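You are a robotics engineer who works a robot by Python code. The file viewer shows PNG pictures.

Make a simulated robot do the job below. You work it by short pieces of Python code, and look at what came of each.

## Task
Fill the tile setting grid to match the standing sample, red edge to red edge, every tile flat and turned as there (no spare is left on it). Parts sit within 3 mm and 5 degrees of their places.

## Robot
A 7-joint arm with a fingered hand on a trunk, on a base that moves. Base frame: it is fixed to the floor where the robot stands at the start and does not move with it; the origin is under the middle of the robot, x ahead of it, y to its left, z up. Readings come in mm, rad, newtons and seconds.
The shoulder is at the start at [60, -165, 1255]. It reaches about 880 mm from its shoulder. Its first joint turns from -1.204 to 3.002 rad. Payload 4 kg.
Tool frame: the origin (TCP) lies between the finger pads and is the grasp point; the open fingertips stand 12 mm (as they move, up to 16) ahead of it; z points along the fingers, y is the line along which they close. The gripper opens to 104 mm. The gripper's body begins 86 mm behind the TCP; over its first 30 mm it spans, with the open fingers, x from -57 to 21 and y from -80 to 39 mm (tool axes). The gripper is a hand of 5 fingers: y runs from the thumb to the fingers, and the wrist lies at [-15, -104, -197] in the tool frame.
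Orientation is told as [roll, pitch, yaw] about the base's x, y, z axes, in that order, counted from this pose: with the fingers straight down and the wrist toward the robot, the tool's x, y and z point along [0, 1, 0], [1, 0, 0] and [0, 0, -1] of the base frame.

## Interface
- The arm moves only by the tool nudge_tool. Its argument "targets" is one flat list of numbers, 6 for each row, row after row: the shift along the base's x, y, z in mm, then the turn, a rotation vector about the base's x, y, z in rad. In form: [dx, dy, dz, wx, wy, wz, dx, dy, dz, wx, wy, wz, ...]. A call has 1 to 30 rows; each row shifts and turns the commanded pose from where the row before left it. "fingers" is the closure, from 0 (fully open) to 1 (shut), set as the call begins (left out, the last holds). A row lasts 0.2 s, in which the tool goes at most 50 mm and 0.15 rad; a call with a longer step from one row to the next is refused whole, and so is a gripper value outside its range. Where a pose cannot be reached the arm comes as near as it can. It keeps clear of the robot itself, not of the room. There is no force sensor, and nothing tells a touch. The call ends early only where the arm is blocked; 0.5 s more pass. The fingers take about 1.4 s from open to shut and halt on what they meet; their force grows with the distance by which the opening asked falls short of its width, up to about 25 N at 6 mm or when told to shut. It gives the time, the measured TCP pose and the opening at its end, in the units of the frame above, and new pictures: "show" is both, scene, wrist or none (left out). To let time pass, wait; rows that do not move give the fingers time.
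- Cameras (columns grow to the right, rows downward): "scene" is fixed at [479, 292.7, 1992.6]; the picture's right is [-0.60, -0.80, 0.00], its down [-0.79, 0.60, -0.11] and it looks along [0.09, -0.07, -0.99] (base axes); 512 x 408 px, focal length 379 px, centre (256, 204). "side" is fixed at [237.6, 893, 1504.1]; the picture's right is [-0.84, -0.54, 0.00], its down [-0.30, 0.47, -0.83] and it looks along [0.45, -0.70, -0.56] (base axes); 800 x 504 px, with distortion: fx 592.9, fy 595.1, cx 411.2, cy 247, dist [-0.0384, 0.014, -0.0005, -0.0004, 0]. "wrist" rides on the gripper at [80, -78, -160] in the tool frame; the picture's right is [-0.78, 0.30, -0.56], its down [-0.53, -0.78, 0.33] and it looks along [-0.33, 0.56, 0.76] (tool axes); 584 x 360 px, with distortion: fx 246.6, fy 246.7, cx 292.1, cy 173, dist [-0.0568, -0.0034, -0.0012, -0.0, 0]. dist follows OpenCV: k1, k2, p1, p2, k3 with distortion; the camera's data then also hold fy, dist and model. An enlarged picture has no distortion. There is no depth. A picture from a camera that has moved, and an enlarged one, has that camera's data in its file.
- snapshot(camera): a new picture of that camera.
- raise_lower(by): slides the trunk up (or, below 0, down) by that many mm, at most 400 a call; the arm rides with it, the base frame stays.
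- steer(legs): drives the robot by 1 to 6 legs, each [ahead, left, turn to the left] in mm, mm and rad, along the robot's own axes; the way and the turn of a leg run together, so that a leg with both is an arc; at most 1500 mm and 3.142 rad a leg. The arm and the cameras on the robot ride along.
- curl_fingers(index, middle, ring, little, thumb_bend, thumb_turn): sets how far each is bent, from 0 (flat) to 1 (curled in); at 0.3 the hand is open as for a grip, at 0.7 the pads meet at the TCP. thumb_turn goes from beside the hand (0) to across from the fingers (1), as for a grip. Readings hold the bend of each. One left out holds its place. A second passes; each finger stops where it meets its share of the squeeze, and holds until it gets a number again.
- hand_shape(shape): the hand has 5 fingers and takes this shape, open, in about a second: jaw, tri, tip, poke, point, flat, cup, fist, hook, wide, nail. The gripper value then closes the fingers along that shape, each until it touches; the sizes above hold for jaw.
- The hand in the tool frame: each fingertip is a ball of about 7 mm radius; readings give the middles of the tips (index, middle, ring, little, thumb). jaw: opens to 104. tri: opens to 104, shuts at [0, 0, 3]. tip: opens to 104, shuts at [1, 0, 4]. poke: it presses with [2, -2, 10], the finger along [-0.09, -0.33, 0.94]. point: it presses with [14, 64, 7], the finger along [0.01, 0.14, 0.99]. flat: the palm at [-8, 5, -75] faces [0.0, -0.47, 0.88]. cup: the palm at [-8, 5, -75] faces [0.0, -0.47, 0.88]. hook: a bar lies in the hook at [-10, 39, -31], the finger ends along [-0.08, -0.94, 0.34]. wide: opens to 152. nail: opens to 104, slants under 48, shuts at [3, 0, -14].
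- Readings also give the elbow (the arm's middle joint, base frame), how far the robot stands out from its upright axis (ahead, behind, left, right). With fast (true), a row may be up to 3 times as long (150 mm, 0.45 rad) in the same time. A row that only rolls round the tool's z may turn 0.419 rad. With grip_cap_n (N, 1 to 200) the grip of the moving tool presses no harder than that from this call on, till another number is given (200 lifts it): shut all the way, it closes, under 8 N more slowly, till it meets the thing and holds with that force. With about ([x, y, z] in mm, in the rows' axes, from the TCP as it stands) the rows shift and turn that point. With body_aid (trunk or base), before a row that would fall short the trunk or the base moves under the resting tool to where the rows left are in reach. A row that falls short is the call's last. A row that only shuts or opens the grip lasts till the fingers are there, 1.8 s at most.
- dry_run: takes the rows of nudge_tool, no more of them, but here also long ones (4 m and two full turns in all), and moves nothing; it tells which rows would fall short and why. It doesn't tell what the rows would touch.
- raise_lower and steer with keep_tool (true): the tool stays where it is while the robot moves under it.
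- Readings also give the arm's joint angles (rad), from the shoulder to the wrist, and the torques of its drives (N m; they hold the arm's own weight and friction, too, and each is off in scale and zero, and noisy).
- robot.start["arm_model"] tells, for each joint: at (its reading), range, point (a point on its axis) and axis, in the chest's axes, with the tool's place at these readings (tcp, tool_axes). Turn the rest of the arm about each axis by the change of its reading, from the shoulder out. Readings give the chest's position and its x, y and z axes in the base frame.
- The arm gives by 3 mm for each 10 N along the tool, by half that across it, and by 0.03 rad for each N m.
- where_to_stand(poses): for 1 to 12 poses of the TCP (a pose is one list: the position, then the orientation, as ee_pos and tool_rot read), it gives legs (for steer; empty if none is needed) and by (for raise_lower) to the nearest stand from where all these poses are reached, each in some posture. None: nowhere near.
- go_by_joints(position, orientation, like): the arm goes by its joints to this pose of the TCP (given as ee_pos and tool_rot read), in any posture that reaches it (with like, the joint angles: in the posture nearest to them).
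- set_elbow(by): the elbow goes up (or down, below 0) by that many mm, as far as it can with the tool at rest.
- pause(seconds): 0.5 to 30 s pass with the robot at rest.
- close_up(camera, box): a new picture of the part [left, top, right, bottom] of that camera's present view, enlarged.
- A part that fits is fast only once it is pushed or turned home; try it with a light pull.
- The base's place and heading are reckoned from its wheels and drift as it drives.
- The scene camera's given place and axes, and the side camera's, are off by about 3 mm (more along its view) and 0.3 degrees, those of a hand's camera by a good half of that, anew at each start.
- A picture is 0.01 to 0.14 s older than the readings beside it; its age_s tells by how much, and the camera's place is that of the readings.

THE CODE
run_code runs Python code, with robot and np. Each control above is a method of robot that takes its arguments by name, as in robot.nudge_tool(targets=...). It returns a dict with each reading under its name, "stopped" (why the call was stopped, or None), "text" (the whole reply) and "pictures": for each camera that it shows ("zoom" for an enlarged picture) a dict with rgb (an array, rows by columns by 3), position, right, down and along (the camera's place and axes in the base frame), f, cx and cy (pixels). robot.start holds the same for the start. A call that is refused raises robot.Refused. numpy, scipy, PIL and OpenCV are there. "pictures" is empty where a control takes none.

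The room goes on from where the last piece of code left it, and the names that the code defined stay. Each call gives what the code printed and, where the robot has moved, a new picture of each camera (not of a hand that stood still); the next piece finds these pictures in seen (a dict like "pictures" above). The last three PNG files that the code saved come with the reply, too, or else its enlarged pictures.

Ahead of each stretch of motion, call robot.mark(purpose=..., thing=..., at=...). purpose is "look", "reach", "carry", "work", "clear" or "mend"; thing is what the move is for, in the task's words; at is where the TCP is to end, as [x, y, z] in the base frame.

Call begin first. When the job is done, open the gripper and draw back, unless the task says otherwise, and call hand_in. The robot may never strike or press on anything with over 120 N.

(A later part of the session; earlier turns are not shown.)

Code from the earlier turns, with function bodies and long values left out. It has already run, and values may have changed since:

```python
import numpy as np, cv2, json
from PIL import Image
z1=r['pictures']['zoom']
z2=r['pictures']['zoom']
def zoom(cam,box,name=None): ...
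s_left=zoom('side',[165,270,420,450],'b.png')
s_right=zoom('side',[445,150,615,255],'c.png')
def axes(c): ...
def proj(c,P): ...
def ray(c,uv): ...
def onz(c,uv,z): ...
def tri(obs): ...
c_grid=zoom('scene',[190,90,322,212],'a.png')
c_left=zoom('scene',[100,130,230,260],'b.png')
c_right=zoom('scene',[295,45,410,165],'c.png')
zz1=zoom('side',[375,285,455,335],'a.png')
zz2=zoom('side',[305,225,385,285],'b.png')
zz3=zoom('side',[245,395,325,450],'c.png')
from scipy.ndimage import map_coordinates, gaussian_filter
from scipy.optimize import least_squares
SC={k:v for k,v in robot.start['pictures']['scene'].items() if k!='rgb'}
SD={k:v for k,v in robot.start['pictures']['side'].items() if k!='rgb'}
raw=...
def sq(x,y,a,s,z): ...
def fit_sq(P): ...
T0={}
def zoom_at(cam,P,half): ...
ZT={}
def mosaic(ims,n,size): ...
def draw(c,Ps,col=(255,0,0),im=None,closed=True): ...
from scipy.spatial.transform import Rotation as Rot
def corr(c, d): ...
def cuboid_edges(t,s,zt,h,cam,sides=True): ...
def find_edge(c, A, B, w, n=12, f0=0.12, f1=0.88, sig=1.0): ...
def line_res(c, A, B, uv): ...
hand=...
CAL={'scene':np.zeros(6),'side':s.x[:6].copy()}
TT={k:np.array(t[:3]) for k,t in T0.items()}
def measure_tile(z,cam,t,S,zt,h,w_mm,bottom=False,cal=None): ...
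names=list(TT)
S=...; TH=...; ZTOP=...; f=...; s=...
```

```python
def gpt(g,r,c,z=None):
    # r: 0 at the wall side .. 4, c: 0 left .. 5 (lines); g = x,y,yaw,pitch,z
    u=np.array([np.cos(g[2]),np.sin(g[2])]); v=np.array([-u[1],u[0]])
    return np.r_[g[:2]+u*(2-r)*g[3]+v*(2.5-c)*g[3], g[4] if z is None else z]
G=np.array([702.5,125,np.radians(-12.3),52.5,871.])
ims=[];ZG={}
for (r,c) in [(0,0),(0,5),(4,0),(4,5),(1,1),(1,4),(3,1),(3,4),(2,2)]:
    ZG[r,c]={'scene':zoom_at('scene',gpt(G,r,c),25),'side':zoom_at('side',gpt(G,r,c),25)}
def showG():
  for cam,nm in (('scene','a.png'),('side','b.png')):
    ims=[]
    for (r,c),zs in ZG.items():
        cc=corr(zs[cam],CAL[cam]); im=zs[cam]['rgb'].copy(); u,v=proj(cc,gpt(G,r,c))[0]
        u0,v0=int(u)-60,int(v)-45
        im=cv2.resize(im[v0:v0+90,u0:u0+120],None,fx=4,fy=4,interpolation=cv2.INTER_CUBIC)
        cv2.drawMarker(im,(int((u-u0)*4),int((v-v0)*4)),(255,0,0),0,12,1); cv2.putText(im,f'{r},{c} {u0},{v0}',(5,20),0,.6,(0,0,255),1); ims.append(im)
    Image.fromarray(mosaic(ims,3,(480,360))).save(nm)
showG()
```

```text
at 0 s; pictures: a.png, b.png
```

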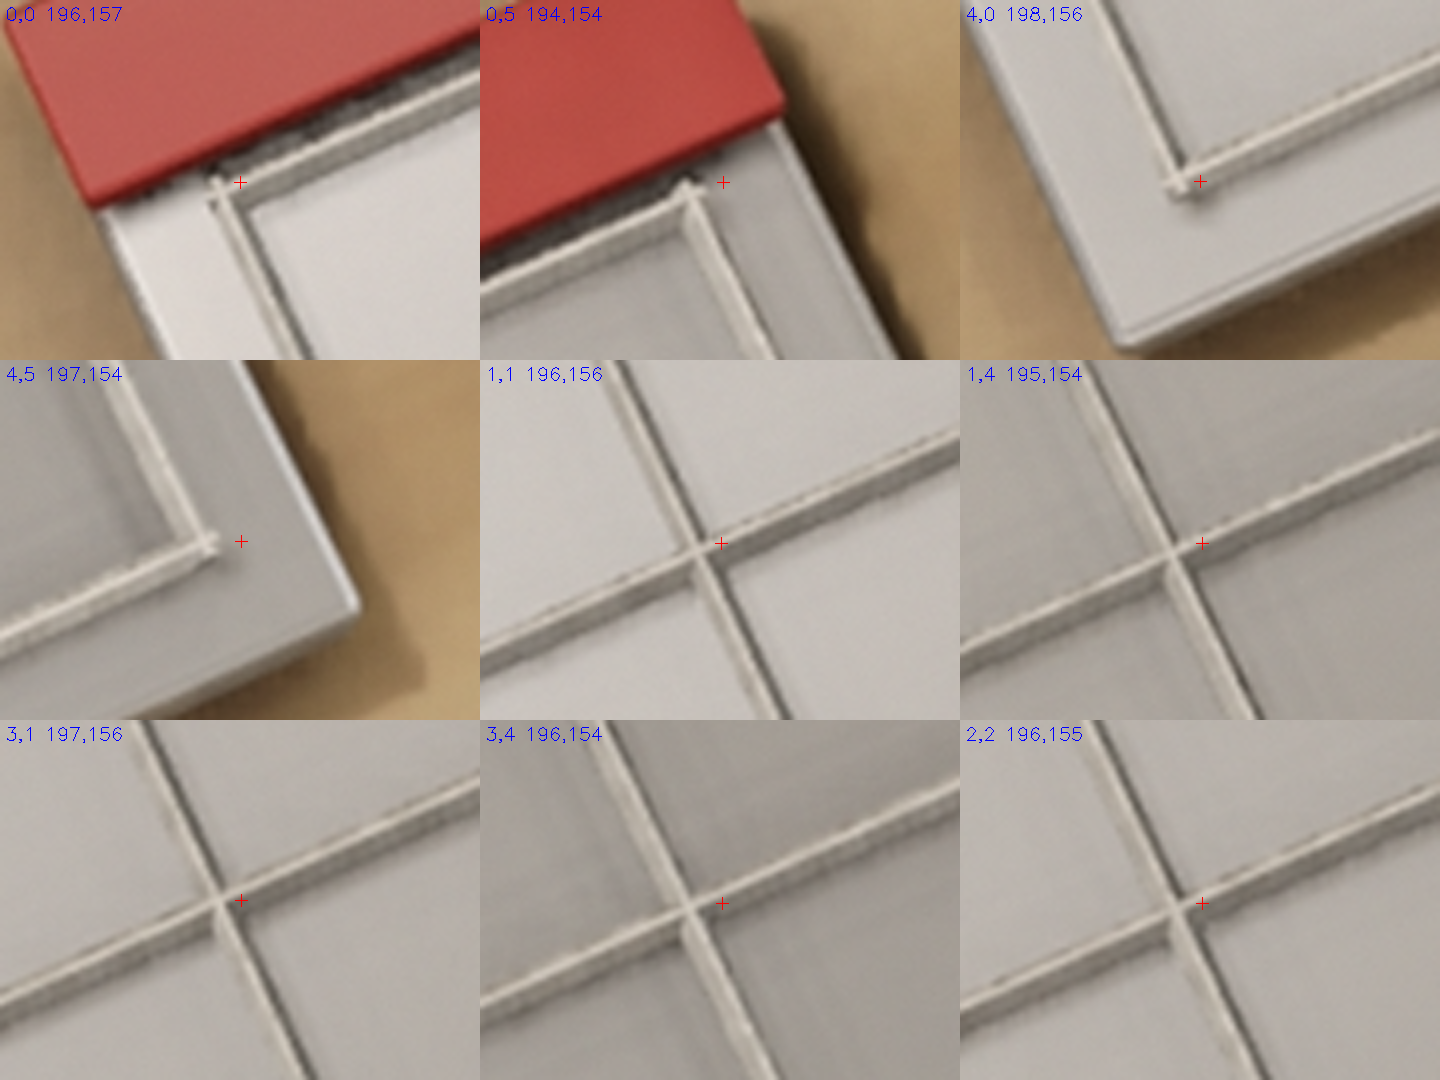

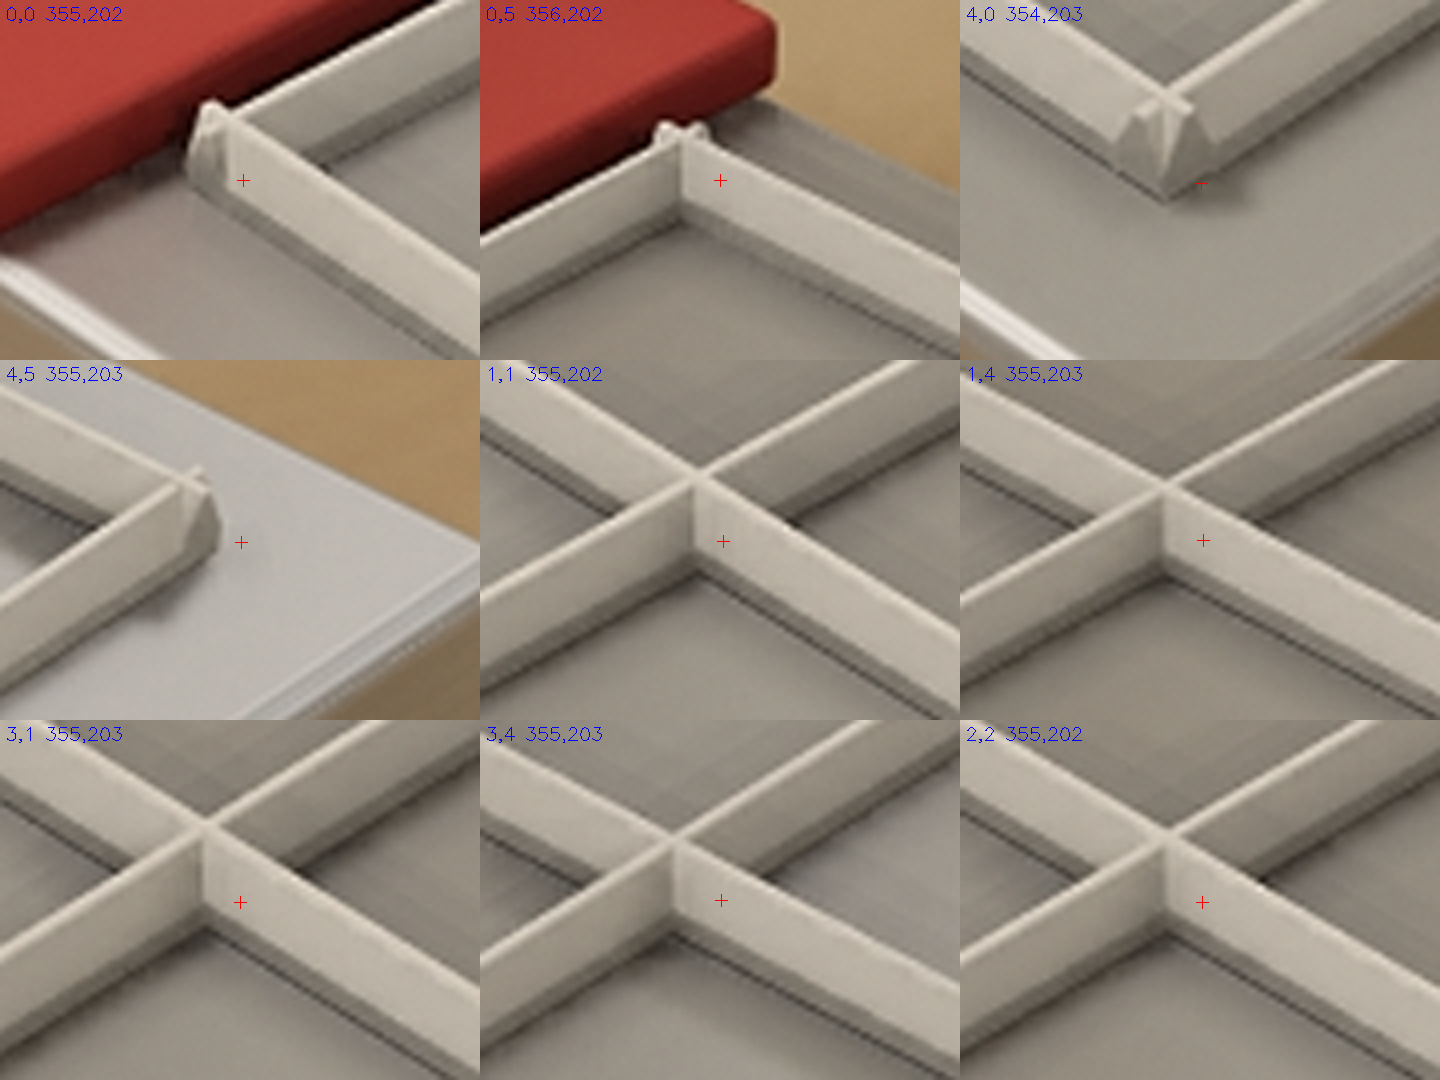

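```python
keys=list(ZG)
sc_px=[(223,192),(691,193),(1181,184),(206,544),(699,549),(1173,553),(220,903),(689,909),(1176,909)]
sd_px=[(228,115),(682,135),(1165,98),(188,479),(698,475),(1165,485),(205,824),(676,841),(1168,835)]
GO=[]
for n,k in enumerate(keys):
    for cam,px in (('scene',sc_px),('side',sd_px)):
        cc=corr(ZG[k][cam],CAL[cam]); u,v=proj(cc,gpt(G,*k))[0]; u0,v0=int(u)-60,int(v)-45
        GO.append((k,cam,np.array([u0+(px[n][0]-480*(n%3)+.5)/4,v0+(px[n][1]-360*(n//3)+.5)/4])))
def f(g): return np.concatenate([proj(corr(ZG[k][cam],CAL[cam]),gpt(g,*k))[0]-uv for k,cam,uv in GO])
s=least_squares(f,G); G=s.x; print(G,np.degrees(G[2]),np.round(s.fun,1))
# rib foot (inner corner of the floor) and plate
cc=corr(ZG[2,2]['side'],CAL['side']); 
for n,k,px in ((8,(2,2),(1168,935)),(6,(3,1),(207,931)),(4,(1,1),(698,574))):
    cc=corr(ZG[k]['side'],CAL['side']); Gold=np.array([702.5,125,np.radians(-12.3),52.5,871.]); u,v=proj(cc,gpt(Gold,*k))[0]; u0,v0=int(u)-60,int(v)-45
    uv=np.array([u0+(px[0]-480*(n%3)+.5)/4,v0+(px[1]-360*(n//3)+.5)/4])
    for wb in (3,3.5,4):
        zs=np.arange(864,874,.05); e=[np.linalg.norm(proj(cc,gpt(G,k[0]+wb/2/G[3],k[1]-wb/2/G[3],z))[0]-uv) for z in zs]
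        print(k,wb,zs[np.argmin(e)],min(e))
# top-down rectified views, aligned with the grid
U=np.array([np.cos(G[2]),np.sin(G[2]),0]); V=np.array([-U[1],U[0],0])
def rect(c,cen,hw,hh,z,ppm=2,U=U,V=V):
    a,b=np.meshgrid((np.arange(int(2*hw*ppm))+.5)/ppm-hw,(np.arange(int(2*hh*ppm))+.5)/ppm-hh)
    P=np.r_[cen[:2],z]+(-b.reshape(-1,1))*U+(-a.reshape(-1,1))*V
    uv=(proj(c,P)-.5).astype(np.float32).reshape(a.shape+(2,))
    return cv2.remap(c['rgb'],uv[...,0],uv[...,1],cv2.INTER_CUBIC)
full=zoom('scene',[80,20,440,275])
im=rect(corr(full,CAL['scene']),G,480,230,ZTOP,1.6)
for k,t in TT.items():
    d=np.r_[t[:2]-G[:2],0]; cv2.putText(im,k,(int((480-d@V)*1.6)-12,int((230-d@U)*1.6)+6),0,.6,(0,0,255),2)
    print(k,round(d@U,1),round(d@V,1),round(np.degrees(t[2]-G[2]),1))
Image.fromarray(im).save('a.png')
# the sample, rectified
src=np.float32([(68,139),(373,9),(423,235),(164,346)]); dst=np.float32([(50,100),(550,100),(550,500),(50,500)])
w1=cv2.warpPerspective(z2['rgb'],cv2.getPerspectiveTransform(src,dst),(600,550))
src=np.float32([(233,196),(501,101),(592,344),(343,459)])
w2=cv2.warpPerspective(z1['rgb'],cv2.getPerspectiveTransform(src,dst),(600,550))
Image.fromarray(np.hstack([w1,w2])).save('b.png')
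```

```text
[ 7.02524334e+02  1.28154774e+02 -2.13856216e-01  5.19788959e+01
  8.76425502e+02] -12.2530586158745 [-0.6 -0.2 -0.2  0.4 -0.   0.6  0.6 -0.7 -0.9 -1.2  0.5 -0.4 -0.4 -0.3
 -0.1 -0.1 -0.1  0.4 -0.   0.4 -0.5 -0.   0.5  0.2 -0.7 -0.3  0.2  0.7
  0.2 -0.4  0.  -0.7  0.1 -0.1  0.3  0.5]
(2, 2) 3 872.4999999999923 0.2775321858260894
(2, 2) 3.5 872.749999999992 0.2898232767782106
(2, 2) 4 872.9999999999918 0.3041743441922133
(3, 1) 3 872.4499999999923 0.34909701184573694
(3, 1) 3.5 872.749999999992 0.34488421121441054
(3, 1) 4 872.9999999999918 0.33435933809374974
(1, 1) 3 872.5499999999922 0.11774877380260942
(1, 1) 3.5 872.799999999992 0.06072168522203161
(1, 1) 4 873.0499999999918 0.20717580874318675
G1 103.9 404.4 -11.0
D1 114.7 333.3 32.2
T1 128.3 251.9 36.1
N1 42.0 290.3 9.0
Y1 41.7 201.5 -7.4
Y2 -36.7 221.2 1.5
T2 24.9 373.0 -23.4
N2 -100.8 276.6 10.0
D2 -107.9 195.2 -17.0
T3 -118.5 395.3 -18.7
G2 168.1 96.2 -8.0
D3 171.6 -65.8 1.1
G3 140.1 -403.5 -23.4
T4 116.1 -312.3 55.0
T5 50.3 -396.0 4.9
T6 72.0 -230.5 17.5
N3 -19.8 -442.6 -20.0
Y3 -15.7 -294.1 15.2
T7 -47.4 -369.2 -11.0
T8 -50.8 -193.0 -16.6
N4 -124.9 -353.4 12.6
G4 -121.3 -277.5 0.1
at 0 s; pictures: a.png, b.png
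```

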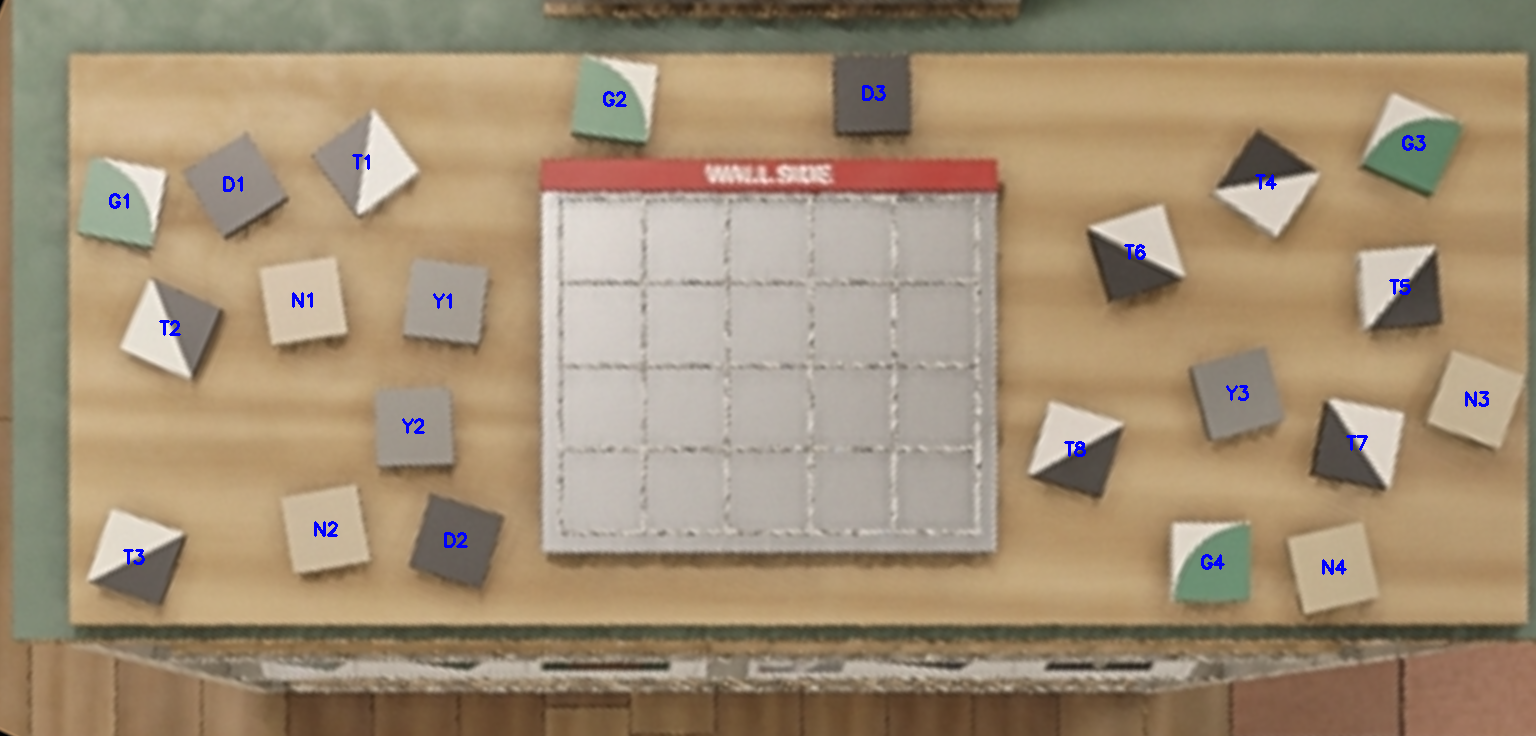

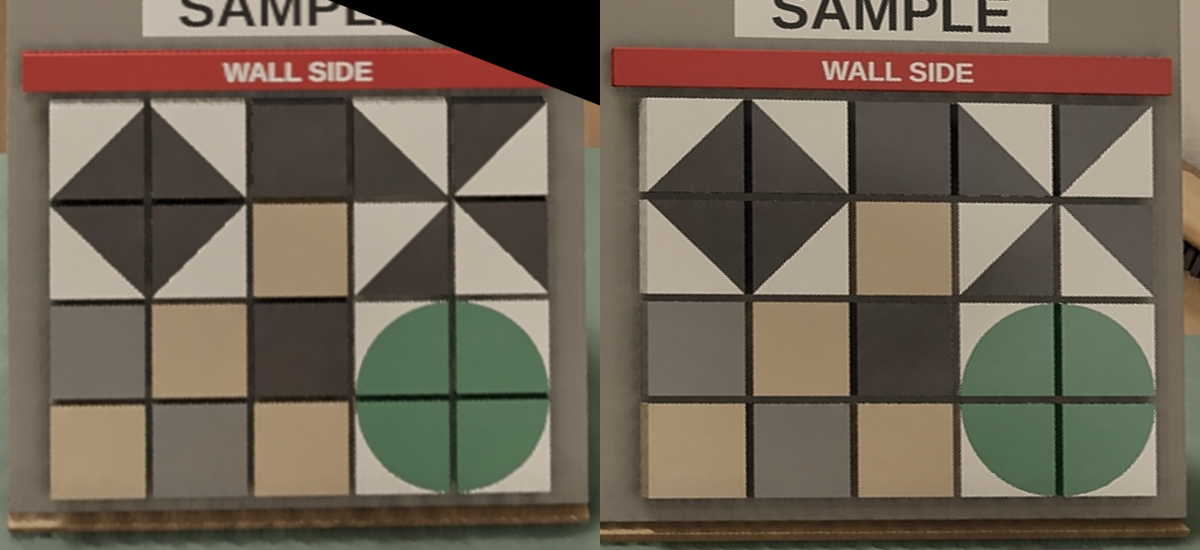

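```python
def uvz(P): d=np.array(P)-np.r_[G[:2],0]; return np.round([d@U,d@V,P[2]],1)
C=lambda z,cam: corr(z,CAL[cam])
for nm,a,b in [('sample top left',(2,66),(159,115)),('sample bottom left',(147,362),(320,486)),('sample bottom right',(444,231),(612,348)),('red right top',(398,-2),(503,72))]:
    P,e=tri([(C(z2,'scene'),a),(C(z1,'side'),b)]); print(nm,uvz(P),np.round(e,1))
for nm,a,b in [('counter FL',(137,270),(251,494)),('counter FR',(428,134),(640,208)),('counter BL',(60,96),(77,284))]:
    P,e=tri([(C(SC,'scene'),a),(C(SD,'side'),b)]); print(nm,uvz(P),np.round(e,1))
print('robot',uvz([0,0,0]),'shoulder',uvz([60,-165,1255]),'tcp',uvz(robot.start['ee_pos']))
za=zoom('scene',[330,0,512,150],'a.png'); zb=zoom('side',[430,0,700,260],'b.png'); zc=zoom('scene',[250,150,512,408],'c.png')
for k in names:
    if k[0] in 'DYN':
        o=[]
        for cam in ('scene','side'):
            z=ZT[k][cam]; u,v=proj(C(z,cam),np.r_[TT[k][:2],ZTOP])[0].astype(int); o.append(np.round(z['rgb'][v-15:v+15,u-15:u+15].reshape(-1,3).mean(0)))
            top,bot,vis=cuboid_edges(TT[k],S,ZTOP,TH,C(z,cam))
        print(k,o)
```

```text
sample top left [ 375.5  139.3 1105.1] [0.2 0.2]
sample bottom left [230.4 139.1 860.3] [0.6 0.6]
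sample bottom right [ 229.8 -158.5  859.6] [0.9 0.9]
red right top [ 328.3 -148.2 1074.8] [10. 10.]
counter FL [-163.6  475.1  833. ] [5.5 5.5]
counter FR [-167.5 -516.1  844.4] [2. 2.]
counter BL [432.  476.3 843.7] [0.5 0.5]
robot [-659.3 -274.3    0. ] shoulder [-565.7 -422.8 1255. ] tcp [-156.2 -415.8 1181.8]
D1 [array([146., 137., 130.]), array([104.,  96.,  88.])]
N1 [array([201., 185., 160.]), array([190., 171., 141.])]
Y1 [array([160., 152., 141.]), array([141., 132., 120.])]
Y2 [array([157., 149., 138.]), array([141., 132., 119.])]
N2 [array([197., 179., 151.]), array([185., 166., 135.])]
D2 [array([108., 100.,  94.]), array([81., 74., 67.])]
D3 [array([102.,  95.,  89.]), array([82., 76., 69.])]
N3 [array([188., 171., 142.]), array([194., 180., 160.])]
Y3 [array([141., 134., 124.]), array([151., 144., 133.])]
N4 [array([187., 169., 138.]), array([195., 182., 162.])]
at 0 s; pictures: a.png, b.png, c.png
```

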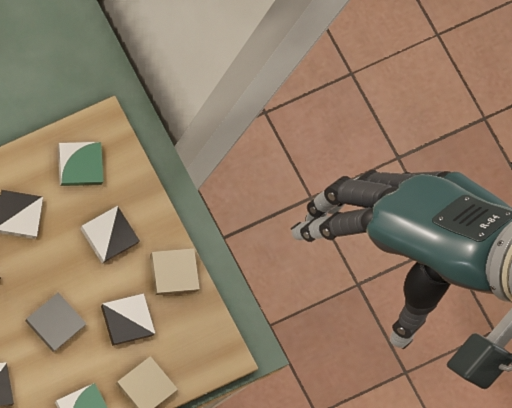

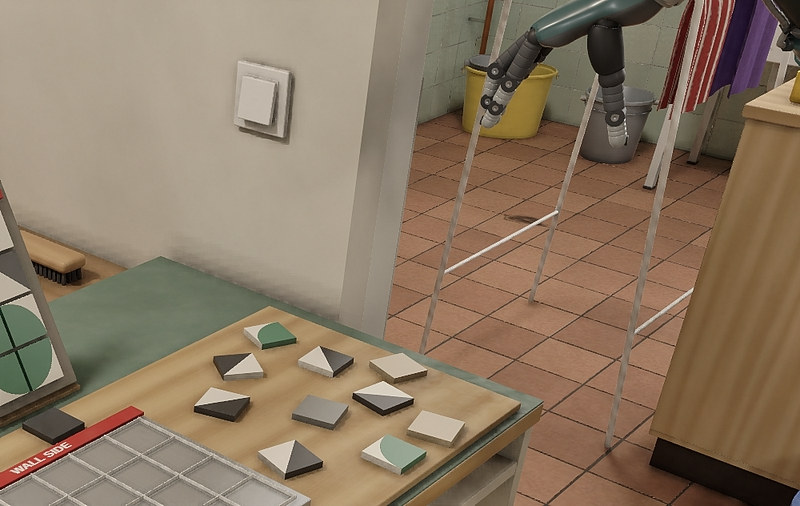

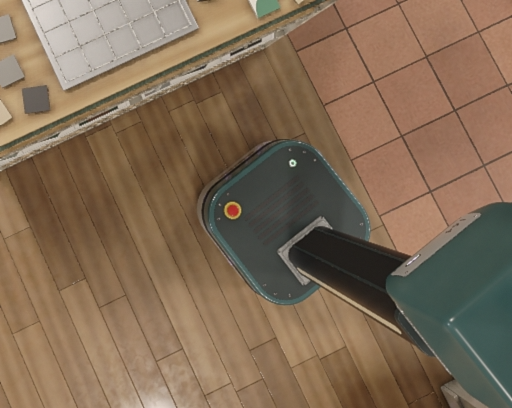

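```python
AM=robot.start['arm_model']; Q0=np.array(AM['at']); RG=np.array(AM['range']); PT=np.array(AM['point']); AX=np.array(AM['axis']); AX/=np.linalg.norm(AX,axis=1)[:,None]
TA=np.array(AM['tool_axes']).T; u_,s_,vt_=np.linalg.svd(TA); TA=u_@vt_
def rod(a,t):
    K=np.array([[0,-a[2],a[1]],[a[2],0,-a[0]],[-a[1],a[0],0]]); return np.eye(3)+np.sin(t)*K+(1-np.cos(t))*K@K
def fk(q,full=False):
    R=np.eye(3); t=np.zeros(3); ps=[]; ax=[]
    for i in range(7):
        ps.append(R@PT[i]+t); ax.append(R@AX[i]); Ri=rod(AX[i],q[i]-Q0[i]); t=t+R@(PT[i]-Ri@PT[i]); R=R@Ri
    p=R@np.array(AM['tcp'])+t
    return (p,R@TA,np.array(ps),np.array(ax)) if full else (p,R@TA)
R0=np.array([[0,1,0],[1,0,0],[0,0,-1.]]).T
def Rtool(rpy): return Rot.from_euler('xyz',rpy).as_matrix()@R0
def ik(p,R,q):
    q=q.copy(); mid=RG.mean(1); hw=(RG[:,1]-RG[:,0])/2
    for it in range(60):
        pp,RR,ps,ax=fk(q,True); e=np.r_[(p-pp)/300,Rot.from_matrix(R@RR.T).as_rotvec()]
        J=np.vstack([np.cross(ax,pp-ps).T/300,ax.T]); Ji=J.T@np.linalg.inv(J@J.T+1e-3*np.eye(6))
        x=(q-mid)/hw; g=-x**7*0.4
        dq=Ji@e+(np.eye(7)-Ji@J)@g*(it<50); dq*=min(1,0.4/(np.abs(dq).max()+1e-9)); q=np.clip(q+dq,RG[:,0],RG[:,1])
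    pp,RR,ps,ax=fk(q,True)
    return q,np.linalg.norm(p-pp)+300*np.linalg.norm(Rot.from_matrix(R@RR.T).as_rotvec()),ps
WH={'T1':-98.9,'T2':111.6,'T3':26.3,'T4':-170,'T5':49.9,'T6':-27.5,'T7':-56,'T8':28.4,'G1':-56,'G2':-53,'G3':21.6,'G4':45.1}
SAMPLE=[[('T',45),('T',-45),('D',0),('T',-45),('T',-135)],[('T',135),('T',-135),('N',0),('T',45),('T',135)],[('Y',0),('N',0),('D',0),('G',45),('G',-45)],[('N',0),('Y',0),('N',0),('G',135),('G',-135)]]
ASG={(0,0):'T3',(1,0):'T2',(2,0):'Y1',(3,0):'N2',(0,1):'T6',(1,1):'T1',(2,1):'N1',(3,1):'Y2',(0,2):'D1',(1,2):'N3',(2,2):'D2',(3,2):'N4',(0,3):'T7',(1,3):'T8',(2,3):'G3',(3,3):'G4',(0,4):'T4',(1,4):'T5',(2,4):'G1',(3,4):'G2'}
def wrap(a,p=360): return (a+p/2)%p-p/2
def need_rot(k,cell):
    y=np.degrees(TT[k][2]-G[2])
    if k[0] in 'TG':
        r=wrap(SAMPLE[cell[0]][cell[1]][1]-WH[k]); return r+wrap(-y-r,90)
    return wrap(-y,90)
poses=[]
for cell,k in ASG.items():
    assert SAMPLE[cell[0]][cell[1]][0]==k[0]
    r=need_rot(k,cell); print(cell,k,round(r,1),end='; ')
    py=90 if k in('T5','G4') else 0
    a=uvz(np.r_[TT[k][:2],868]); poses.append((k,a,py-r))
    if cell[0] in(0,3) and cell[1] in (0,4) or py: poses.append((str(cell),uvz(gpt(G,cell[0]+.5,cell[1]+.5,885)),py))
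def evalstand(u,v,h,zc,pr=False):
    Rz=Rot.from_euler('z',h,degrees=True).as_matrix(); w=[]
    for nm,a,yaw in poses:
        q,e,ps=ik(Rz.T@(a-np.array([u,v,zc])),Rz.T@Rtool([0,0,np.radians(yaw)]),Q0)
        m=np.minimum(q-RG[:,0],RG[:,1]-q); m[3]=min(m[3],q[3]-0.35); w.append(m.min()-e/50)
        if pr: print(nm,round(yaw),np.round(q,2),round(e,1),'elbow',np.round(Rz@ps[3]+[u,v,zc]))
    return np.array(w)
print()
for u in (-450,-500):
  for h,vs in ((0,(130,190)),(20,(100,170)),(40,(50,130))):
    for v in vs:
      for zc in (1256,1350):
        w=evalstand(u-(50*np.sin(np.radians(h))),v,h,zc); o=np.argsort(w)[:3]; print(u,v,h,zc,[(poses[i][0],round(w[i],2)) for i in o])
```

```text
(0, 0) T3 18.7; (1, 0) T2 23.4; (2, 0) Y1 7.4; (3, 0) N2 -10.0; (0, 1) T6 -17.5; (1, 1) T1 -36.1; (2, 1) N1 -9.0; (3, 1) Y2 -1.5; (0, 2) D1 -32.2; (1, 2) N3 20.0; (2, 2) D2 17.0; (3, 2) N4 -12.6; (0, 3) T7 11.0; (1, 3) T8 16.6; (2, 3) G3 23.4; (3, 3) G4 89.9; (0, 4) T4 35.0; (1, 4) T5 85.1; (2, 4) G1 11.0; (3, 4) G2 -82.0; 
-450 130 0 1256 [('(1, 4)', np.float64(-9.8)), ('G2', np.float64(-8.73)), ('(3, 3)', np.float64(-8.05))]
-450 130 0 1350 [('G2', np.float64(-11.89)), ('(1, 4)', np.float64(-11.3)), ('(3, 3)', np.float64(-9.26))]
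-450 190 0 1256 [('(1, 4)', np.float64(-10.92)), ('G2', np.float64(-9.55)), ('(3, 3)', np.float64(-9.18))]
-450 190 0 1350 [('G2', np.float64(-12.84)), ('(1, 4)', np.float64(-12.66)), ('(3, 3)', np.float64(-10.46))]
-450 100 20 1256 [('(1, 4)', np.float64(-9.45)), ('(3, 3)', np.float64(-8.9)), ('G2', np.float64(-7.67))]
-450 100 20 1350 [('(1, 4)', np.float64(-10.84)), ('G2', np.float64(-9.65)), ('(3, 3)', np.float64(-9.03))]
-450 170 20 1256 [('(1, 4)', np.float64(-10.77)), ('(3, 3)', np.float64(-10.24)), ('G2', np.float64(-8.64))]
-450 170 20 1350 [('(1, 4)', np.float64(-12.28)), ('G2', np.float64(-10.8)), ('(3, 3)', np.float64(-10.66))]
-450 50 40 1256 [('(1, 4)', np.float64(-9.19)), ('(3, 3)', np.float64(-7.7)), ('G2', np.float64(-7.05))]
-450 50 40 1350 [('(1, 4)', np.float64(-13.89)), ('G2', np.float64(-8.73)), ('(3, 4)', np.float64(-5.41))]
-450 130 40 1256 [('(1, 4)', np.float64(-10.63)), ('(3, 3)', np.float64(-9.35)), ('G2', np.float64(-8.2))]
-450 130 40 1350 [('(1, 4)', np.float64(-12.11)), ('G2', np.float64(-9.96)), ('(3, 0)', np.float64(-2.84))]
-500 130 0 1256 [('(1, 4)', np.float64(-10.54)), ('G2', np.float64(-10.34)), ('(3, 3)', np.float64(-8.39))]
-500 130 0 1350 [('(1, 4)', np.float64(-12.51)), ('G2', np.float64(-11.94)), ('(3, 3)', np.float64(-9.68))]
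-500 190 0 1256 [('(1, 4)', np.float64(-11.84)), ('G2', np.float64(-10.94)), ('(3, 3)', np.float64(-9.45))]
-500 190 0 1350 [('(1, 4)', np.float64(-15.04)), ('G2', np.float64(-13.85)), ('(3, 3)', np.float64(-10.81))]
-500 100 20 1256 [('(1, 4)', np.float64(-9.99)), ('G2', np.float64(-9.44)), ('(3, 3)', np.float64(-8.13))]
-500 100 20 1350 [('(1, 4)', np.float64(-11.56)), ('G2', np.float64(-10.99)), ('(3, 3)', np.float64(-9.37))]
-500 170 20 1256 [('(1, 4)', np.float64(-11.35)), ('(3, 3)', np.float64(-11.12)), ('G2', np.float64(-10.59))]
-500 170 20 1350 [('(1, 4)', np.float64(-13.44)), ('G2', np.float64(-11.27)), ('(3, 3)', np.float64(-10.73))]
-500 50 40 1256 [('(1, 4)', np.float64(-11.74)), ('G2', np.float64(-8.39)), ('(3, 3)', np.float64(-7.91))]
-500 50 40 1350 [('G2', np.float64(-11.97)), ('(1, 4)', np.float64(-11.24)), ('(3, 4)', np.float64(-4.12))]
-500 130 40 1256 [('(1, 4)', np.float64(-11.12)), ('G2', np.float64(-9.49)), ('(3, 3)', np.float64(-9.42))]
-500 130 40 1350 [('G2', np.float64(-12.79)), ('N3', np.float64(-3.97)), ('(3, 0)', np.float64(-2.02))]
at 0 s; pictures: none, as the robot has not moved
```

```python
def yawrange(a,u,v,h,zc,q0):
    Rz=Rot.from_euler('z',h,degrees=True).as_matrix(); p=Rz.T@(np.array(a)-np.array([u,v,zc]))
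    qs,e,_=ik(p,Rz.T@Rtool([0,0,np.radians(-20)]),q0); out={}
    for sg in (1,-1):
        q=qs
        for yaw in range(-20,-20+sg*140,sg*10):
            q,e,ps=ik(p,Rz.T@Rtool([0,0,np.radians(yaw)]),q)
            m=np.minimum(q-RG[:,0],RG[:,1]-q); m[3]=min(m[3],q[3]-0.35)
            out[yaw]=(e<2 and m.min()>0.08)
    return ''.join(('|' if y in(0,90,-90) else '')+('#' if out[y] else '.') for y in sorted(out))
QF=Q0.copy(); QF[4]+=np.pi; QF[5]*=-1; QF[6]+=np.pi
print(fk(Q0)[0],fk(QF)[0],QF)
pts={'G1':(104,404,868),'T3':(-118,395,868),'G2':(168,96,868),'c00':(78,104,885),'c30':(-78,104,885),'c04':(78,-104,885),'c34':(-78,-104,885),'G3':(140,-403,868),'G4':(-121,-277,868),'N3':(-20,-442,868)}
for st in [(-470,160,0,1256),(-500,120,25,1256),(-470,160,0,1150)]:
    print(st)
    for k,a in pts.items(): print(' ',k.ljust(4),yawrange(a,*st,Q0),'  ',yawrange(a,*st,QF))
```

```text
[ 457.4 -236.3  -69.2] [ 457.30126367 -236.20812484  -69.15393612] [ 1.08856     1.14337    -0.53459     2.20819     1.22504265 -1.75528
  0.80686265]
(-470, 160, 0, 1256)
  G1   ......|........#|######...|...    ......|........#|#########|#..
  T3   ......|........#|#########|##.    ......|.......##|#########|###
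  G2   .....#|#########|####.....|...    .....#|#########|#########|##.
  c00  ######|#########|######...|...    .....#|#########|#########|###
  c30  ######|#########|#..#####.|...    ......|...######|#########|###
  c04  ######|#########|###......|...    ..####|#########|#########|###
  c34  ######|######...|####.....|...    .....#|#########|#########|###
  G3   ......|#######..|.........|...    ......|#########|#........|...
  G4   ######|#####..##|#########|...    ..####|#########|#########|###
  N3   ######|########.|.........|...    ######|#########|#####....|...
(-500, 120, 25, 1256)
  G1   ......|.....####|#######..|...    ......|.....####|#########|###
  T3   ######|#########|#########|##.    ......|....#####|#########|###
  G2   ...###|#########|#####....|...    ...###|#########|#########|###
  c00  ######|#########|######...|...    ......|#########|#########|###
  c30  ######|#########|....####.|...    ......|....#####|#########|###
  c04  ######|#########|#########|...    ...###|#########|#########|###
  c34  ######|######...|.########|###    ......|#########|#########|###
  G3   ....##|########.|.........|...    ....##|#########|###......|...
  G4   ######|####..###|#########|#..    ...###|#########|#########|###
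  N3   ######|#########|#####....|...    ######|#...#####|######...|...
(-470, 160, 0, 1150)
  G1   ......|........#|######...|...    ......|.......##|#########|###
  T3   ......|.........|#########|#..    ......|........#|#########|###
  G2   ....##|#########|####.....|...    ....##|#########|#########|###
  c00  ######|#########|#####....|...    ....##|#########|#########|###
  c30  ######|########.|....###..|...    ......|...#####.|....#####|###
  c04  ######|#########|###......|...    ..####|#########|#########|###
  c34  ######|####.....|########.|...    ......|####.....|#########|###
  G3   ....##|########.|.........|...    ....##|#########|###......|...
  G4   ######|#########|#########|#..    ...###|#########|#########|###
  N3   ..####|########.|.........|...    ######|#########|#######..|...
at 0 s; pictures: none, as the robot has not moved
```

```python
ASG[(2,4)]='G2'; ASG[(3,4)]='G1'
PLY={k:0 for k in ASG.values()}; PLY['G2']=-90; PLY['G1']=-90
poses=[]
for cell,k in ASG.items():
    r=need_rot(k,cell); a=uvz(np.r_[TT[k][:2],868])
    poses.append((k,a,PLY[k]-r))
    if (cell[0] in(0,3) and cell[1] in (0,3,4)) or PLY[k]: poses.append((str(cell),uvz(gpt(G,cell[0]+.5,cell[1]+.5,885)),PLY[k]))
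def marg(q):
    m=np.minimum(q-RG[:,0],RG[:,1]-q); m[3]=min(m[3]*2,q[3]-0.45); return m
def ik2(p,R,q,n=40):
    q=q.copy()
    for it in range(n):
        pp,RR,ps,ax=fk(q,True); e=np.r_[(p-pp)/300,Rot.from_matrix(R@RR.T).as_rotvec()]
        J=np.vstack([np.cross(ax,pp-ps).T/300,ax.T]); Ji=J.T@np.linalg.inv(J@J.T+1e-3*np.eye(6))
        lo=np.exp(-(q-RG[:,0])/0.15); hi=np.exp(np.minimum(-(RG[:,1]-q)/0.15,5)); lo=np.minimum(lo,100); g=(lo-hi); g[3]=0; g=g/(np.abs(g).sum()+0.02)*0.15
        dq=Ji@e+(np.eye(7)-Ji@J)@g*(it<n-4); dq*=min(1,0.4/(np.abs(dq).max()+1e-9)); q=q+dq
    pp,RR,ps,ax=fk(q,True)
    return q,np.linalg.norm(p-pp)+300*np.linalg.norm(Rot.from_matrix(R@RR.T).as_rotvec()),ps
def evalstand(u,v,h,zc,pr=False,sel=None):
    Rz=Rot.from_euler('z',h,degrees=True).as_matrix(); w=[]
    for nm,a,yaw in poses:
        if sel and nm not in sel: w.append(9); continue
        q,e,ps=ik2(Rz.T@(a-np.array([u,v,zc])),Rz.T@Rtool([0,0,np.radians(yaw)]),Q0,30)
        w.append(marg(q).min()-e/50)
        if pr: print(nm,round(yaw),np.round(q,2),round(e,1),round(w[-1],2),'elbow',np.round(Rz@ps[3]+[u,v,zc]))
    return np.array(w)
import time; t0=time.time(); res=[]
sel={'G1','T1','D1','G2','G3','T4','G4','N4','T8','T3','T2','(3, 0)','(3, 3)','(3, 4)','(0, 4)','T6'}
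for h in (12,25,40):
  for su in (-400,-440,-480):
    for sv in (-60,0,60):
      for zc in (1256,1330):
        c,s_=np.cos(np.radians(h)),np.sin(np.radians(h)); u=su-(58*c+161*s_); v=sv-(58*s_-161*c)
        w=evalstand(u,v,h,zc,sel=sel); o=np.argsort(w)[:3]; res.append((w.min(),round(u),round(v),h,zc,su,sv,[(poses[i][0],round(float(w[i]),2)) for i in o]))
res.sort(reverse=True)
for r in res[:12]: print(r[1:])
print(time.time()-t0)
```

```text
(-521, 61, 25, 1256, -400, -60, [('G2', -0.04), ('T8', -0.03), ('(3, 3)', -0.02)])
(-490, 85, 12, 1256, -400, -60, [('(3, 4)', -0.06), ('G2', -0.03), ('(3, 3)', -0.02)])
(-548, 26, 40, 1256, -400, -60, [('T8', -0.06), ('(3, 3)', -0.06), ('G2', -0.04)])
(-521, 121, 25, 1256, -400, 0, [('(3, 3)', -0.09), ('T8', -0.01), ('(3, 0)', 0.0)])
(-548, 86, 40, 1256, -400, 0, [('(3, 3)', -0.15), ('T8', 0.04), ('(3, 0)', 0.05)])
(-490, 145, 12, 1256, -400, 0, [('T6', -0.28), ('(3, 0)', -0.03), ('(3, 3)', -0.01)])
(-548, 146, 40, 1256, -400, 60, [('G3', -0.3), ('(3, 3)', -0.03), ('(3, 0)', 0.01)])
(-521, 181, 25, 1256, -400, 60, [('G3', -0.33), ('(3, 3)', -0.1), ('(3, 0)', -0.01)])
(-548, 86, 40, 1330, -400, 0, [('(3, 3)', -0.35), ('T8', -0.32), ('G2', -0.15)])
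(-490, 145, 12, 1330, -400, 0, [('T6', -0.4), ('(3, 0)', -0.2), ('(3, 3)', -0.18)])
(-521, 121, 25, 1330, -400, 0, [('T6', -0.65), ('T8', -0.28), ('(3, 3)', -0.27)])
(-530, 145, 12, 1256, -440, 0, [('G2', -0.76), ('T6', -0.36), ('G3', 0.0)])
28.358431816101074
at 0 s; pictures: none, as the robot has not moved
```

```python
RIGHT=['T4','T5','T6','T7','T8','G3','G4','N3','N4']; LEFT=[k for k in ASG.values() if k not in RIGHT]
CELL={k:c for c,k in ASG.items()}
def mkposes(ks):
    out=[]
    for k in ks:
        cell=CELL[k]; r=need_rot(k,cell); out.append((k,uvz(np.r_[TT[k][:2],868]),PLY[k]-r)); out.append((str(cell),uvz(gpt(G,cell[0]+.5,cell[1]+.5,885)),PLY[k]))
    return out
def search(ks,sel,hs,sus,svs,zs):
    global poses
    poses=mkposes(ks); res=[]
    for h in hs:
      for su in sus:
        for sv in svs:
          for zc in zs:
            c,s_=np.cos(np.radians(h)),np.sin(np.radians(h)); u=su-(58*c+161*s_); v=sv-(58*s_-161*c)
            w=evalstand(u,v,h,zc,sel=sel); o=np.argsort(w)[:3]; res.append((w.min(),round(u),round(v),h,zc,su,sv,[(poses[i][0],round(float(w[i]),2)) for i in o]))
    res.sort(reverse=True)
    for r in res[:8]: print(r[1:])
search(RIGHT,{'G3','T6','T5','G4','N4','T8','N3','(0, 1)','(3, 2)','(3, 3)','(0, 4)'},(0,12,25),(-400,-450,-500),(-340,-260,-180),(1130,1200,1256))
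print()
search(LEFT,{'G1','T1','G2','T3','D2','N2','(3, 0)','(3, 1)','(0, 2)','(3, 4)','(2, 4)','(2, 2)'},(0,12,25),(-400,-450,-500),(0,80,160),(1130,1200,1256))
```

```text
(-621, -59, 25, 1256, -500, -180, [('(3, 3)', 0.17), ('G4', 0.18), ('T8', 0.19)])
(-590, -35, 12, 1256, -500, -180, [('G4', 0.1), ('T8', 0.15), ('(3, 3)', 0.16)])
(-571, -59, 25, 1256, -450, -180, [('(3, 3)', 0.1), ('T8', 0.12), ('(3, 2)', 0.15)])
(-521, -59, 25, 1200, -400, -180, [('G4', 0.07), ('(3, 3)', 0.18), ('T8', 0.19)])
(-621, -59, 25, 1200, -500, -180, [('G4', 0.07), ('(3, 3)', 0.29), ('T6', 0.3)])
(-540, -35, 12, 1256, -450, -180, [('G4', 0.07), ('T8', 0.08), ('(3, 3)', 0.08)])
(-571, -59, 25, 1200, -450, -180, [('G4', 0.07), ('(3, 3)', 0.24), ('T8', 0.26)])
(-558, -19, 0, 1256, -500, -180, [('G4', 0.05), ('T8', 0.13), ('(3, 3)', 0.16)])

(-540, 225, 12, 1200, -450, 80, [('G2', 0.12), ('(3, 4)', 0.13), ('(2, 4)', 0.14)])
(-571, 201, 25, 1200, -450, 80, [('G2', 0.12), ('T3', 0.18), ('N2', 0.2)])
(-508, 321, 0, 1200, -450, 160, [('T1', 0.1), ('D2', 0.12), ('N2', 0.13)])
(-540, 305, 12, 1200, -450, 160, [('T1', 0.09), ('D2', 0.13), ('N2', 0.14)])
(-571, 281, 25, 1200, -450, 160, [('T1', 0.09), ('T3', 0.14), ('N2', 0.16)])
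(-508, 241, 0, 1200, -450, 80, [('(3, 4)', 0.07), ('(2, 4)', 0.1), ('G2', 0.12)])
(-571, 281, 25, 1130, -450, 160, [('D2', 0.06), ('T1', 0.07), ('G2', 0.1)])
(-540, 305, 12, 1130, -450, 160, [('D2', 0.06), ('T1', 0.07), ('G2', 0.1)])
at 0 s; pictures: none, as the robot has not moved
```

```python
poses=mkposes(RIGHT); evalstand(-600,-59,25,1220,pr=True); print()
poses=mkposes(LEFT); evalstand(-560,215,20,1200,pr=True)
def basepose(a,yaw):
    P=np.r_[G[:2],0]+a[0]*U+a[1]*V+[0,0,a[2]]; return [float(x) for x in P]+[0.,0.,float(np.radians(yaw)+G[2])]
for ks in (['G3','T6','T5','G4','T8','N3'],['G1','T1','G2','T3','D2','N2']):
    r=robot.where_to_stand(poses=[basepose(a,y) for n,a,y in mkposes(ks)]); print(r['text'])
```

```text
T4 -35 [ 0.87  1.22 -1.1   1.39 -2.41  1.16 -1.74] 0.0 0.45 elbow [-249. -418. 1142.]
(0, 4) 0 [ 0.98  1.05 -1.18  1.65 -2.45  1.14 -1.98] 0.0 0.41 elbow [-216. -374. 1125.]
T5 -85 [ 0.9   1.25 -1.15  1.34 -2.3   1.6  -1.08] 0.0 0.41 elbow [-253. -425. 1151.]
(1, 4) 0 [ 0.86  1.12 -1.11  1.85 -2.51  1.22 -1.88] 0.0 0.35 elbow [-235. -396. 1121.]
T6 17 [ 0.71  1.34 -1.01  1.59 -2.08  0.7  -2.61] 0.0 0.4 elbow [-278. -447. 1157.]
(0, 1) 0 [ 1.34  0.69 -1.63  1.45 -2.38  1.18 -1.72] 0.0 0.48 elbow [-152. -248. 1157.]
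T7 -11 [ 0.76  1.78 -1.41  1.94 -2.51  0.63 -1.67] 0.0 0.35 elbow [-368. -499. 1261.]
(0, 3) 0 [ 1.12  0.95 -1.34  1.61 -2.45  1.17 -1.89] 0.0 0.41 elbow [-191. -338. 1131.]
T8 -17 [ 0.49  1.35 -0.91  2.11 -2.62  1.32 -1.51] 0.0 0.24 elbow [-293. -455. 1148.]
(1, 3) 0 [ 1.02  1.   -1.28  1.81 -2.52  1.27 -1.79] 0.0 0.34 elbow [-206. -358. 1123.]
G3 -23 [ 0.73  1.28 -0.93  1.15 -2.21  0.86 -2.23] 0.0 0.65 elbow [-267. -435. 1145.]
(2, 3) 0 [ 0.94  1.05 -1.25  1.99 -2.58  1.37 -1.7 ] 0.0 0.28 elbow [-219. -373. 1117.]
G4 -90 [ 0.73  1.34 -1.15  2.05 -2.18  1.9  -0.43] 0.0 0.11 elbow [-278. -447. 1155.]
(3, 3) 0 [ 0.87  1.07 -1.24  2.16 -2.64  1.47 -1.6 ] 0.0 0.22 elbow [-229. -383. 1111.]
N3 -20 [ 0.7   1.78 -1.37  1.74 -2.35  0.56 -1.74] 0.0 0.51 elbow [-364. -498. 1263.]
(1, 2) 0 [ 1.17  0.88 -1.45  1.74 -2.5   1.3  -1.69] 0.0 0.36 elbow [-179. -315. 1134.]
N4 13 [ 1.21  1.98 -1.89  2.09 -2.39  0.39 -2.27] 0.0 0.47 elbow [-447. -517. 1257.]
(3, 2) 0 [ 1.08  0.93 -1.45  2.09 -2.61  1.51 -1.49] 0.0 0.26 elbow [-193. -333. 1120.]

T3 -19 [ 1.37  0.3  -1.77  1.87 -2.32  1.81 -0.86] 0.0 0.19 elbow [-119.  118. 1131.]
(0, 0) 0 [ 0.87  1.15 -1.05  1.81 -2.42  1.16 -2.06] 0.0 0.44 elbow [-229. -158. 1108.]
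T2 -23 [ 1.44  0.37 -1.8   1.51 -2.28  1.55 -1.12] 0.0 0.46 elbow [-113.   95. 1155.]
(1, 0) 0 [ 0.72  1.22 -0.96  2.   -2.48  1.21 -1.96] 0.0 0.38 elbow [-253. -179. 1111.]
Y1 -7 [ 1.11  0.94 -1.4   1.86 -2.53  1.37 -1.64] 0.0 0.33 elbow [-177.  -97. 1109.]
(2, 0) 0 [ 0.58  1.29 -0.88  2.18 -2.54  1.26 -1.85] 0.0 0.32 elbow [-274. -195. 1117.]
N2 10 [ 1.05  0.86 -1.47  2.23 -2.67  1.53 -1.58] 0.0 0.19 elbow [-173.  -75. 1084.]
(3, 0) 0 [ 0.44  1.36 -0.82  2.35 -2.61  1.3  -1.73] 0.0 0.25 elbow [-292. -209. 1129.]
T1 36 [ 1.23  0.83 -1.45  1.4  -2.02  0.79 -2.73] 0.0 0.27 elbow [-152.  -61. 1123.]
(1, 1) 0 [ 0.53  1.34 -0.78  1.99 -2.42  1.09 -2.03] 0.0 0.44 elbow [-284. -205. 1130.]
N1 9 [ 1.2   0.78 -1.49  1.77 -2.49  1.24 -1.81] 0.0 0.37 elbow [-149.  -45. 1111.]
(2, 1) 0 [ 0.36  1.45 -0.71  2.17 -2.49  1.08 -1.87] 0.0 0.37 elbow [-305. -221. 1158.]
Y2 2 [ 0.98  0.98 -1.33  2.12 -2.62  1.44 -1.65] 0.0 0.24 elbow [-194. -112. 1091.]
(3, 1) 0 [ 0.31  1.58 -0.79  2.33 -2.59  1.06 -1.68] 0.0 0.28 elbow [-319. -230. 1196.]
D1 32 [ 1.29  0.65 -1.53  1.38 -2.17  0.86 -2.44] 0.0 0.56 elbow [-130.   -4. 1124.]
(0, 2) 0 [ 0.59  1.34 -0.8   1.76 -2.28  0.96 -2.25] 0.0 0.58 elbow [-280. -204. 1135.]
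D2 -17 [ 1.02  0.97 -1.48  2.31 -2.64  1.77 -1.19] 0.0 0.23 elbow [-190. -107. 1094.]
(2, 2) 0 [ 0.39  1.64 -0.84  2.13 -2.44  0.85 -1.85] 0.0 0.42 elbow [-325. -233. 1214.]
G2 -98 [ 1.3   0.43 -1.39  0.58 -2.28  1.79 -0.96] 0.0 0.13 elbow [-120.   71. 1121.]
(2, 4) -90 [ 0.8   1.38 -1.07  1.83 -2.22  1.82 -0.8 ] 0.0 0.19 elbow [-277. -205. 1153.]
G1 -11 [ 1.45  0.28 -1.79  1.18 -2.26  1.27 -1.49] 0.0 0.61 elbow [-116.  124. 1156.]
(3, 4) -90 [ 0.6   1.5  -0.94  2.02 -2.18  1.8  -0.68] 0.0 0.21 elbow [-304. -223. 1174.]
legs: [[225.0, 75.0, 0.0]]
by: 0.0
legs: [[300.0, 450.0, 0.0]]
by: 0.0
at 0 s; pictures: scene, wrist, side
```

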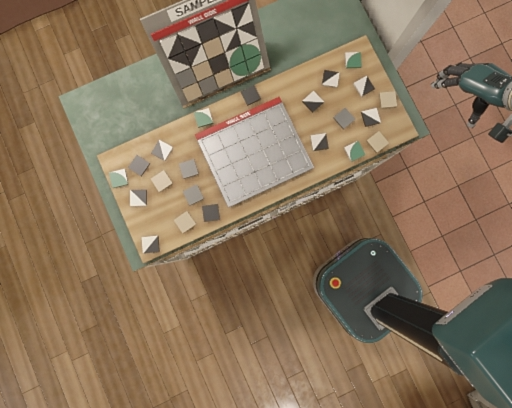

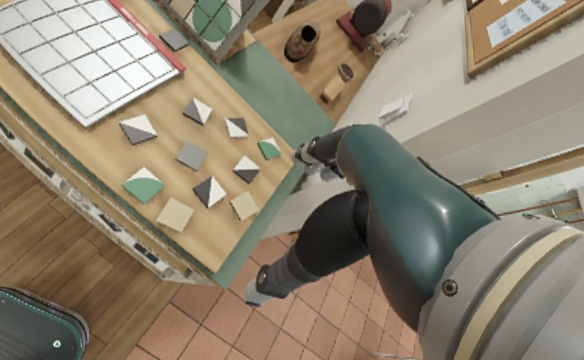

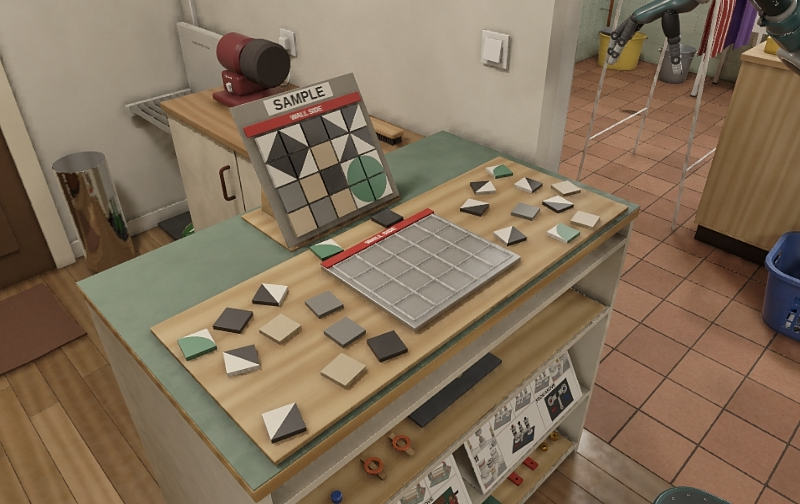

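```python
za=zoom('side',[590,10,700,90],'a.png'); zb=zoom('wrist',[225,125,375,315],'b.png'); zc=zoom('scene',[425,55,505,130],'c.png')
```

```text
at 0 s; pictures: a.png, b.png, c.png
```

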